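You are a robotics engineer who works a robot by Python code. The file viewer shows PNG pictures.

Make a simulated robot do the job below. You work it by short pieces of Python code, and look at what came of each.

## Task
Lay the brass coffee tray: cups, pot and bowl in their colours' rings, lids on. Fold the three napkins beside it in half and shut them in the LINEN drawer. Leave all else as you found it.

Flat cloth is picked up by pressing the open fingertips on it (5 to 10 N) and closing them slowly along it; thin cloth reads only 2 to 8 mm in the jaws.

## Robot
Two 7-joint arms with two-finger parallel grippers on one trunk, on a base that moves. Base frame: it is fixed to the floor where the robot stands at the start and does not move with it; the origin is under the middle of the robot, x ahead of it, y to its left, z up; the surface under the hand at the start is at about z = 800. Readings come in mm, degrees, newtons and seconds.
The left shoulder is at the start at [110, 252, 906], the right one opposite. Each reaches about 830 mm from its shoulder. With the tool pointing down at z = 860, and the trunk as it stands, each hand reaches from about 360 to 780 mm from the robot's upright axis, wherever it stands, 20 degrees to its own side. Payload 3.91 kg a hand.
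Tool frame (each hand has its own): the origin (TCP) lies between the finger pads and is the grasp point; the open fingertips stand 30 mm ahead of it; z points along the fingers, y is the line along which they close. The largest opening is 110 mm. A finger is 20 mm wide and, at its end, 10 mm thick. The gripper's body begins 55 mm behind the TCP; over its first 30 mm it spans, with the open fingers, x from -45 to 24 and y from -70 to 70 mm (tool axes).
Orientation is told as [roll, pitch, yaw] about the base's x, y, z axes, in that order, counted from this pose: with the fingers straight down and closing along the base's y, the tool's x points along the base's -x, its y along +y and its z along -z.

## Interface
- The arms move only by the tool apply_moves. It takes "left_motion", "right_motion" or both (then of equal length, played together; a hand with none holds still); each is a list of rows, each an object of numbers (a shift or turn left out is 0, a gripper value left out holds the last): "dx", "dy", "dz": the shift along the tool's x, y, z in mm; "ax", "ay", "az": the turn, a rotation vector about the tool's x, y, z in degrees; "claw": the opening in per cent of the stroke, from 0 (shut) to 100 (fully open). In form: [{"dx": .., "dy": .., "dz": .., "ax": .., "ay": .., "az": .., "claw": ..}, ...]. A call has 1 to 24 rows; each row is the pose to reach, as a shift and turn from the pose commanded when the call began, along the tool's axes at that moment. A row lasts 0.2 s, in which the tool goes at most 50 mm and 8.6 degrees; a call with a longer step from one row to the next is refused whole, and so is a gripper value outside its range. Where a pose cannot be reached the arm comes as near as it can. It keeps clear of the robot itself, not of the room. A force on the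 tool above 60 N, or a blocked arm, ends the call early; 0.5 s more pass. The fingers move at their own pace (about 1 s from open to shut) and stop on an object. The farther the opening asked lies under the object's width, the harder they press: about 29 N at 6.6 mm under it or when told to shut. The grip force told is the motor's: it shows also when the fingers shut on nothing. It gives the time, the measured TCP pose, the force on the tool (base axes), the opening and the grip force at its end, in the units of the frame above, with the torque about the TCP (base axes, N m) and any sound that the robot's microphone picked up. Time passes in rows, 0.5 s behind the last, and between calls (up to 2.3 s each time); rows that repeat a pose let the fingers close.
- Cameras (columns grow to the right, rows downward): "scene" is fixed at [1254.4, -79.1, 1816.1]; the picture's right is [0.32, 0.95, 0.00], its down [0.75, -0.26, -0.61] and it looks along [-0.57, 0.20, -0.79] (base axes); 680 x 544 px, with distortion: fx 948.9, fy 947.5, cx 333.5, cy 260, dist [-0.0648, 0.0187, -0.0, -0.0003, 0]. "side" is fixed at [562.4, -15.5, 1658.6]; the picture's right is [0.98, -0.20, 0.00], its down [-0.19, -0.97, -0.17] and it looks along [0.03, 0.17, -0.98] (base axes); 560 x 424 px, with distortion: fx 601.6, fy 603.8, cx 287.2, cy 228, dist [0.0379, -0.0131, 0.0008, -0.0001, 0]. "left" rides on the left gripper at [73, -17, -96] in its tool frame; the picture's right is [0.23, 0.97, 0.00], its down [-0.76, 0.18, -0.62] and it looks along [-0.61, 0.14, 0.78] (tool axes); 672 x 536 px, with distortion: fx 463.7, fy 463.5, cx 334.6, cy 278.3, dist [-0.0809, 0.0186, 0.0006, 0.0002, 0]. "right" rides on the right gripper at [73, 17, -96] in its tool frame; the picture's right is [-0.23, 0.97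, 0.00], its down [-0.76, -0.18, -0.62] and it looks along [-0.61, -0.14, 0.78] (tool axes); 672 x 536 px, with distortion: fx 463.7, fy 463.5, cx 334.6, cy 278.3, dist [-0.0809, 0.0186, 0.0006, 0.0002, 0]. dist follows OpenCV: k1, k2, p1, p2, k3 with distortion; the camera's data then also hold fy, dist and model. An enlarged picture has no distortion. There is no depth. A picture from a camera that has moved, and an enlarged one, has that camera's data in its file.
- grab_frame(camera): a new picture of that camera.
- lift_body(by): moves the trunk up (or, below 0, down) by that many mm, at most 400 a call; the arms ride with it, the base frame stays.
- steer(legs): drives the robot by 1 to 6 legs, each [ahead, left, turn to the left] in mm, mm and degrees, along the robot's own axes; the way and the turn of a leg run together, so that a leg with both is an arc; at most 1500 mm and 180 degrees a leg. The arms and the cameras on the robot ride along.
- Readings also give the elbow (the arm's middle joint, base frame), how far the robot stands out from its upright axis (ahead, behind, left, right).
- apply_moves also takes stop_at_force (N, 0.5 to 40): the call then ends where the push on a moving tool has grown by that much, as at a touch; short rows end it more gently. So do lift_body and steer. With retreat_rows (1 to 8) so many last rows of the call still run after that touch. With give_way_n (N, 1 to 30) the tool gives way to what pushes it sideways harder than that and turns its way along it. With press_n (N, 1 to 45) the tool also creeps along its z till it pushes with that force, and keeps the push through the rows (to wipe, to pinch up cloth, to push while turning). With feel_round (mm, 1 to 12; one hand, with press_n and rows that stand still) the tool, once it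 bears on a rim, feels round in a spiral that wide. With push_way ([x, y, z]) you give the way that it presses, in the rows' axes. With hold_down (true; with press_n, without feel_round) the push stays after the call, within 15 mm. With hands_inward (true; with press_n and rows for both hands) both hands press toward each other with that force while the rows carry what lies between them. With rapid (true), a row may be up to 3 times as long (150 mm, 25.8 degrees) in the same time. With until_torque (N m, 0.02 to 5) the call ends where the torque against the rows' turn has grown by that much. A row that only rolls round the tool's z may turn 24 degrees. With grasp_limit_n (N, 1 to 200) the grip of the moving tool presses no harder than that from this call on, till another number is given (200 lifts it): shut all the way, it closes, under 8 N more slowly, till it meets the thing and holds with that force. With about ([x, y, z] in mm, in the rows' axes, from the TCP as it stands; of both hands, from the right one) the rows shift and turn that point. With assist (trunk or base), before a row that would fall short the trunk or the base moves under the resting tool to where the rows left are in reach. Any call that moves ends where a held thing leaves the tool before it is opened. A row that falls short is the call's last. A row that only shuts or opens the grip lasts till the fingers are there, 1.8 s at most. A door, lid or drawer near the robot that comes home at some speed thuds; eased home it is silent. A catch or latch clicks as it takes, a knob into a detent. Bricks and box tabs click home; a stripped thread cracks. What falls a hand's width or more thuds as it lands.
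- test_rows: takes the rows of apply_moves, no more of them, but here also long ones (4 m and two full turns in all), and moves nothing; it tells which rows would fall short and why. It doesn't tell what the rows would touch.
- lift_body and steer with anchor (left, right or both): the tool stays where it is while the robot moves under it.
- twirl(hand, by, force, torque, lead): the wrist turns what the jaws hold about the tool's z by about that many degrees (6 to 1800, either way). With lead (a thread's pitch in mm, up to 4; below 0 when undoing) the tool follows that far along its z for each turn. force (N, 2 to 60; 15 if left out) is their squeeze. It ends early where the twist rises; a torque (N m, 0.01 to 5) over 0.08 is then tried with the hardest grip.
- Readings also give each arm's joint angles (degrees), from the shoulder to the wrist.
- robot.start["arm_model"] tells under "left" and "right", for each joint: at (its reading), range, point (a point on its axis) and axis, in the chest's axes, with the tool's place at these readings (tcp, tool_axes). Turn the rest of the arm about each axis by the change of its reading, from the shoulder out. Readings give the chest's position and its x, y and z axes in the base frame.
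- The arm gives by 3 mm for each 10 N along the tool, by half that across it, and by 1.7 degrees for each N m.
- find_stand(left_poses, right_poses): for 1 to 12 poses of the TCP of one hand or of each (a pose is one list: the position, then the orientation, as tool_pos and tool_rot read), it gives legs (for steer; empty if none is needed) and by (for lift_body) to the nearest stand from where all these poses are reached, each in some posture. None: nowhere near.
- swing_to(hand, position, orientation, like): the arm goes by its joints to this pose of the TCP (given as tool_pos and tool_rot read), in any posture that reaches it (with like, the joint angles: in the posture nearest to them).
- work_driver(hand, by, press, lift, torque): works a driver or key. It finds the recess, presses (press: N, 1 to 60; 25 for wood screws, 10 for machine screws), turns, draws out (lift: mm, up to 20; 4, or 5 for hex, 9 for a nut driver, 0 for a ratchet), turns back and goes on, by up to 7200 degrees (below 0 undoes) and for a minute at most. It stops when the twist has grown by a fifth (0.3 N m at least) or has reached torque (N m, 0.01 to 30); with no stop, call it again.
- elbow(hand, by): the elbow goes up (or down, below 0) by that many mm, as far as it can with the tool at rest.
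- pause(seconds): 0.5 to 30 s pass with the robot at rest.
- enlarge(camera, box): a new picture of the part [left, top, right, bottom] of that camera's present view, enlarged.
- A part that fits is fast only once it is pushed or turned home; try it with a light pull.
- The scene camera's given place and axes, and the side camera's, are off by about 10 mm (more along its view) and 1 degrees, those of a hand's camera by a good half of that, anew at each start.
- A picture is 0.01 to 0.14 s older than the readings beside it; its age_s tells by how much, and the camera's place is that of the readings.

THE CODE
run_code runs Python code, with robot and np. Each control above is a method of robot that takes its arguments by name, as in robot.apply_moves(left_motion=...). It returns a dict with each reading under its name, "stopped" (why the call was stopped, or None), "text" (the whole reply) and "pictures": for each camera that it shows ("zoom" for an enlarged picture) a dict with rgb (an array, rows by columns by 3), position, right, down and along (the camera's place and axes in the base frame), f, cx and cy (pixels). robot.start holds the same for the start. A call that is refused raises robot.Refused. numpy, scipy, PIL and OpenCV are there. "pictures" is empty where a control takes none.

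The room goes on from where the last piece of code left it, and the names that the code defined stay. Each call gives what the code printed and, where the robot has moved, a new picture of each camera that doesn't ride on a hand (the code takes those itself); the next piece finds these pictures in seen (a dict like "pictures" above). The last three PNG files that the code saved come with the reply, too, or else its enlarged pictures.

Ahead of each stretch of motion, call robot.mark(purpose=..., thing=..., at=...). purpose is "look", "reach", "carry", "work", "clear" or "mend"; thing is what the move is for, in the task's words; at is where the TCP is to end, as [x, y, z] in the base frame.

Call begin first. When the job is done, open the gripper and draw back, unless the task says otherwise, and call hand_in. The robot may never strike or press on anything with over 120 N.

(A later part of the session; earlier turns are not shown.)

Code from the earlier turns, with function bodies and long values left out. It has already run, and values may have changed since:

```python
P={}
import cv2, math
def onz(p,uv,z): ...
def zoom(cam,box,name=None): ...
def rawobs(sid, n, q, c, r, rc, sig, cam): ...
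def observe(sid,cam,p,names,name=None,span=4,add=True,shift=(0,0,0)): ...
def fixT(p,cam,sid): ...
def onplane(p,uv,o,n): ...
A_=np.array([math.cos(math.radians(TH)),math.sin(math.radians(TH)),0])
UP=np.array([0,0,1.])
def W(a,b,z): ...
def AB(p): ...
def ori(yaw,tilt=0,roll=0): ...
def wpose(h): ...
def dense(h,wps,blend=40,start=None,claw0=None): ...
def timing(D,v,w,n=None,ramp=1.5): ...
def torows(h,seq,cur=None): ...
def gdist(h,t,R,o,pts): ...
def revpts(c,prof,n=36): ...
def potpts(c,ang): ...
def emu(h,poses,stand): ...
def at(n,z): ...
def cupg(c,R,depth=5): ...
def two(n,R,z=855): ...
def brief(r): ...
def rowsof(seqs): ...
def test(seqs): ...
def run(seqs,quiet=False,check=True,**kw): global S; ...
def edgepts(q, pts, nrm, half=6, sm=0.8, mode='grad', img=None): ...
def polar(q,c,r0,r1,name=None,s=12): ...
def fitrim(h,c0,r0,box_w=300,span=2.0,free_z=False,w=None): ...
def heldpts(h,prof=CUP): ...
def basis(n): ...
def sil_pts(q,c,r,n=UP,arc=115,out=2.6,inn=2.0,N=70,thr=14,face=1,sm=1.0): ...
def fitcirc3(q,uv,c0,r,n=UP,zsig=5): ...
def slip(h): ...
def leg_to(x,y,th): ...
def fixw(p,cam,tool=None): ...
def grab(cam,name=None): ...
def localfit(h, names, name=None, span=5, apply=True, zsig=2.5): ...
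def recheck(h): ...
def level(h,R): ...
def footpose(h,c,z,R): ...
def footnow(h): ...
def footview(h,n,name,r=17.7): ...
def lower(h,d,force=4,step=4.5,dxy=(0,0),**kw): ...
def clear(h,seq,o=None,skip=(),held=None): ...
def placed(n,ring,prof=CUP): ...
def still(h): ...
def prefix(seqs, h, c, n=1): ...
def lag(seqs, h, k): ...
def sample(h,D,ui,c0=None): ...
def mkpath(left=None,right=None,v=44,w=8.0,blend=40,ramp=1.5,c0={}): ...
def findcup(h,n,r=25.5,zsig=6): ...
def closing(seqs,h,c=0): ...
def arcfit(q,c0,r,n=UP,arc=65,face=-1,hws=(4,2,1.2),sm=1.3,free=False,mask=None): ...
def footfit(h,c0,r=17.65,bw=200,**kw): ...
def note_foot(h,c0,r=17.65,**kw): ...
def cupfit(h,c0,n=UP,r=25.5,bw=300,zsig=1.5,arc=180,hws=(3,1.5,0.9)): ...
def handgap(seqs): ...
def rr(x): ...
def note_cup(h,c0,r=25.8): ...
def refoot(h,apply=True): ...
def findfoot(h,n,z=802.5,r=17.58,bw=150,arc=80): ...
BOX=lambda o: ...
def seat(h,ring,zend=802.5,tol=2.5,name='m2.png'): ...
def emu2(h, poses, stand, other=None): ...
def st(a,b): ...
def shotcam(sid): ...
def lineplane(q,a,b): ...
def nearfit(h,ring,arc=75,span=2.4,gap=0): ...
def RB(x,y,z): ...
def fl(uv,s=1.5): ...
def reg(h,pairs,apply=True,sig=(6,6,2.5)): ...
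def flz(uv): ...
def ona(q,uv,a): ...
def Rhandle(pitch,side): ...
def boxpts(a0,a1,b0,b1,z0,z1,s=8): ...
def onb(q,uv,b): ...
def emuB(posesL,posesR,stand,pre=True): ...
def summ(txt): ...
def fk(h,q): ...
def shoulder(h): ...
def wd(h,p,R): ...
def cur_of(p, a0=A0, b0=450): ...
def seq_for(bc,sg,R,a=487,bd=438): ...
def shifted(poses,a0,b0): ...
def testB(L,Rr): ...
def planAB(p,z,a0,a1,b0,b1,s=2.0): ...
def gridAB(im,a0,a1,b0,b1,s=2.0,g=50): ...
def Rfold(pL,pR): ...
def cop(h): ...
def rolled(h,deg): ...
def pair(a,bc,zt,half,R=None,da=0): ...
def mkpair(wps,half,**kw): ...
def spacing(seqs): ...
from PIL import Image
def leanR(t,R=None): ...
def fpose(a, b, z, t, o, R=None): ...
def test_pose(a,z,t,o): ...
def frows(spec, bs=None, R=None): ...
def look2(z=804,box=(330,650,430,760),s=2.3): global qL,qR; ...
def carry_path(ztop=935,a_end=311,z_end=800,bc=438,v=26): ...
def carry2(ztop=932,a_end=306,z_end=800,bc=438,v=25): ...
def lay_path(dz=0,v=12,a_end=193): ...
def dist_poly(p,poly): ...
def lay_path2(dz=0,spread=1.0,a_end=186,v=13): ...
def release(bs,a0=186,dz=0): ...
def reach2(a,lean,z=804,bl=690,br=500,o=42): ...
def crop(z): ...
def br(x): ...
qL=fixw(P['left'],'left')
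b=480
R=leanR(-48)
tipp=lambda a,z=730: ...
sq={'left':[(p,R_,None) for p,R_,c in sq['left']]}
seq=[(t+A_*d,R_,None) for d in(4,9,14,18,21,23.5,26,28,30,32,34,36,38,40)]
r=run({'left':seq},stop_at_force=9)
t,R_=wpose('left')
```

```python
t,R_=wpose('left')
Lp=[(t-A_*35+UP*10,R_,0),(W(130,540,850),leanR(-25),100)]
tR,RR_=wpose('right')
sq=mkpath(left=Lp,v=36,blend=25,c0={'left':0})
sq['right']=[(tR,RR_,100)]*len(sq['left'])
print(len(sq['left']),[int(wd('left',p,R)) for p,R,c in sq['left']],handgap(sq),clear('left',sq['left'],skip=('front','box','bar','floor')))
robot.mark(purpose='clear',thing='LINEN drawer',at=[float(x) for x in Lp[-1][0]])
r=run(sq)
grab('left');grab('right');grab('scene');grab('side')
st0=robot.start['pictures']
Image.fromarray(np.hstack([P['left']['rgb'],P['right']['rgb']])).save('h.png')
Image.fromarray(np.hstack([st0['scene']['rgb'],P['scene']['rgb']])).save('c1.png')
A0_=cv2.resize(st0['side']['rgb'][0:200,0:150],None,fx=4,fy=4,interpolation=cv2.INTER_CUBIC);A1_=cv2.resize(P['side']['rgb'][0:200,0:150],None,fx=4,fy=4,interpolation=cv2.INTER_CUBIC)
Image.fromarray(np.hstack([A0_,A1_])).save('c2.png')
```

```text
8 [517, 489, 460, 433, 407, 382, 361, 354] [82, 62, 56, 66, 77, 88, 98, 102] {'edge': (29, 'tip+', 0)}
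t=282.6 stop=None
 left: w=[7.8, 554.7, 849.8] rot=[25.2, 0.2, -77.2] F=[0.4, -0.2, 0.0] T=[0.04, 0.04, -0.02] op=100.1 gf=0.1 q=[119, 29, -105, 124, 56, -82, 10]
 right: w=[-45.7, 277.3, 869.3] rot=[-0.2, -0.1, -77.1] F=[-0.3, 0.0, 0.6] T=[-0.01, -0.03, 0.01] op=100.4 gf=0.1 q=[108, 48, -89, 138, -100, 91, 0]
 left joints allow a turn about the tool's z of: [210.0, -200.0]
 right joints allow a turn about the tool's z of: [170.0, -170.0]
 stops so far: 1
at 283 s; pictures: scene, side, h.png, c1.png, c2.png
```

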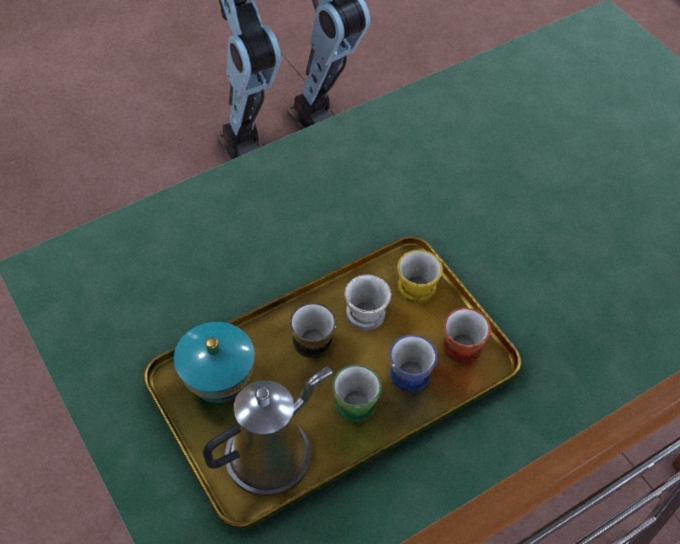

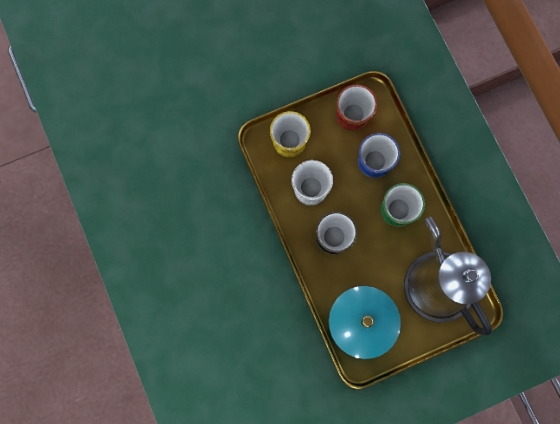

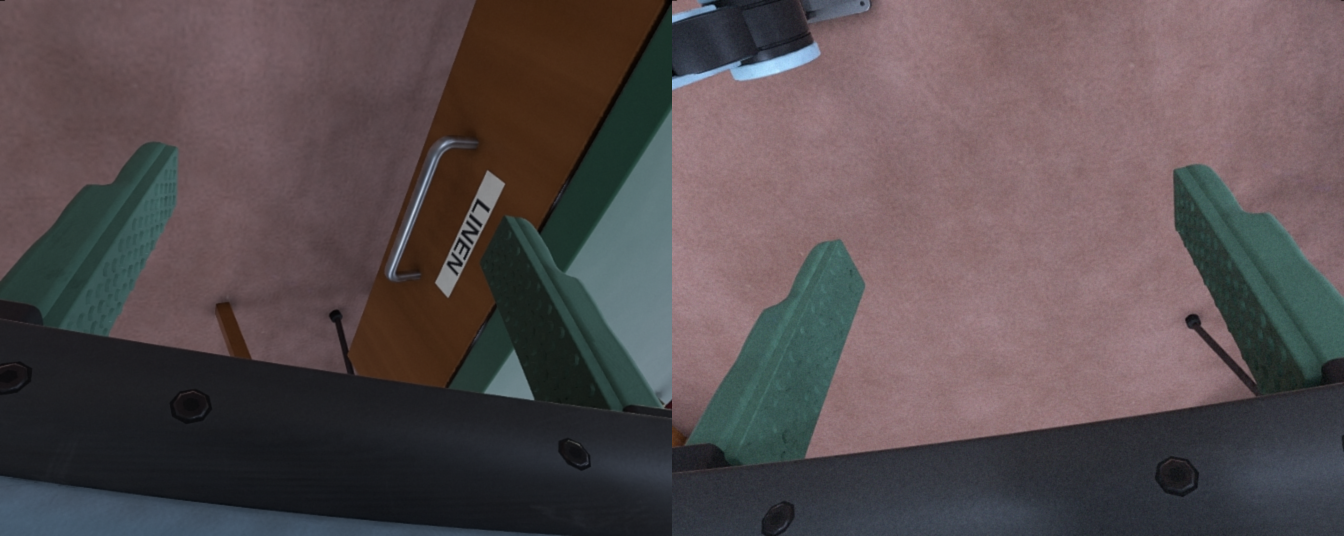

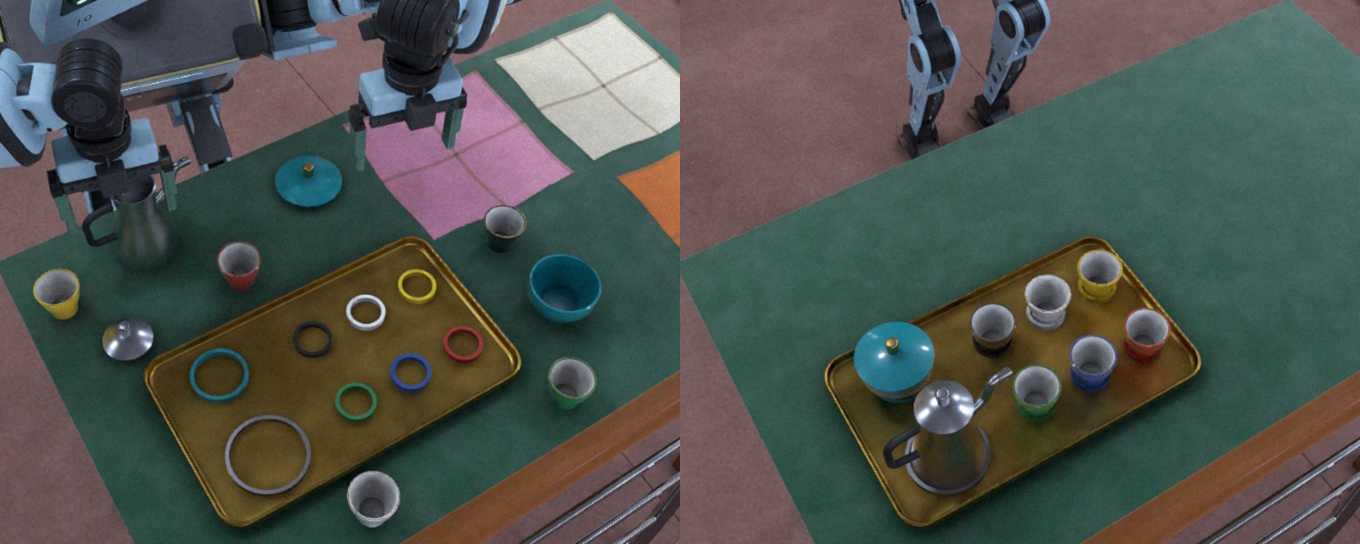

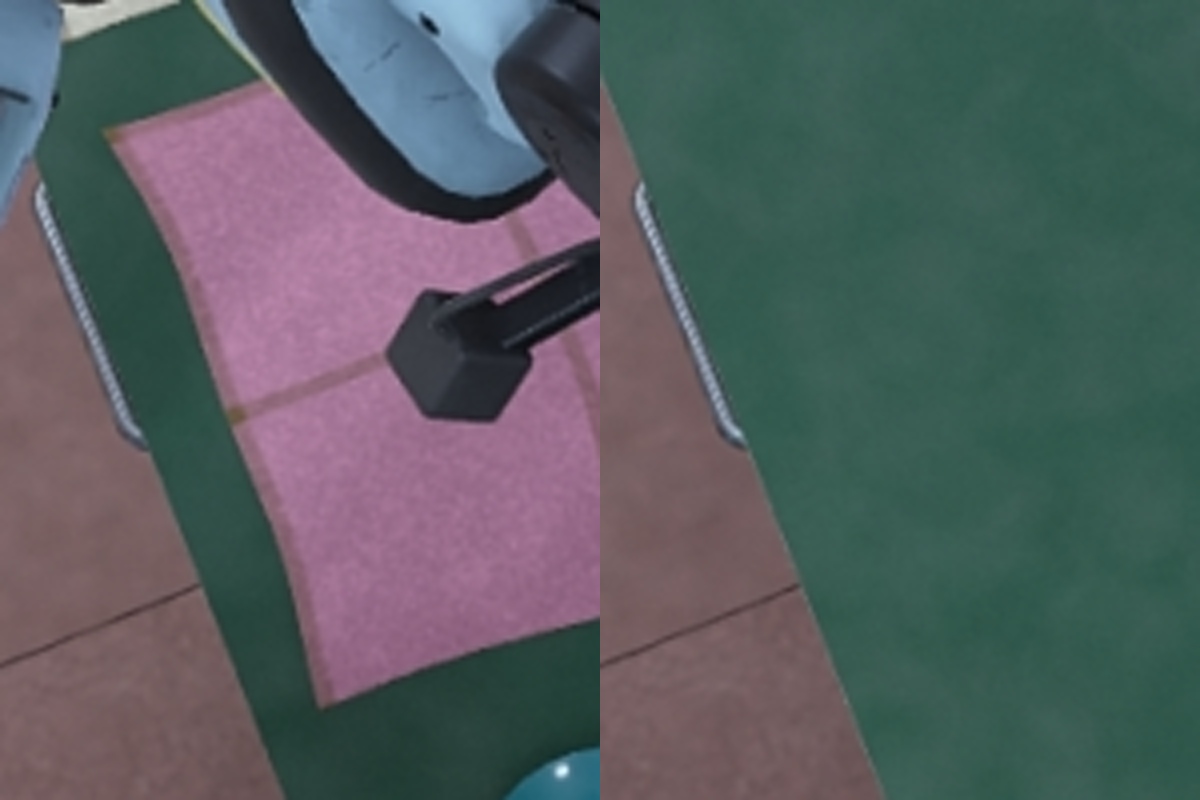

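```python
a=zoom('scene',[135,225,535,545],'t1.png');b=zoom('side',[225,60,515,400],'t2.png')
```

```text
Traceback (most recent call last):
  File "code179", line 1, in <module>
    a=zoom('scene',[135,225,535,545],'t1.png');b=zoom('side',[225,60,515,400],'t2.png')
  File "code2", line 39, in zoom
    r=robot.enlarge(camera=cam,box=box); p=r['pictures']['zoom']
Refused: 545 is not a number from 0 to 544
at 283 s; pictures: none, as the robot has not moved
```

```python
a=zoom('scene',[135,224,535,544],'t1.png');b=zoom('side',[225,60,515,400],'t2.png')
```

```text
at 283 s; pictures: t1.png, t2.png
```

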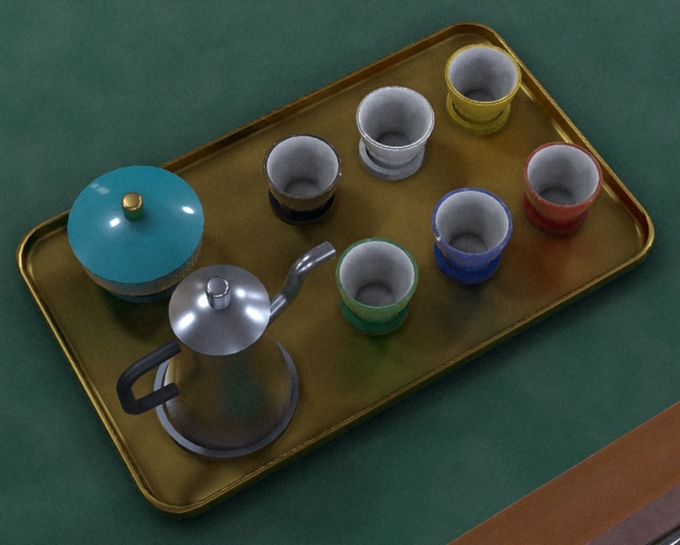

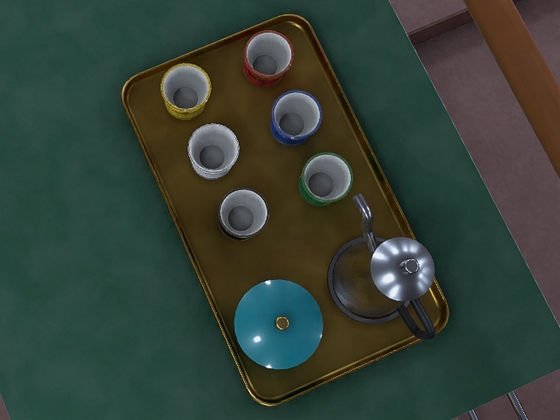

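Request:
hand_in()

```text
Handed in.
```

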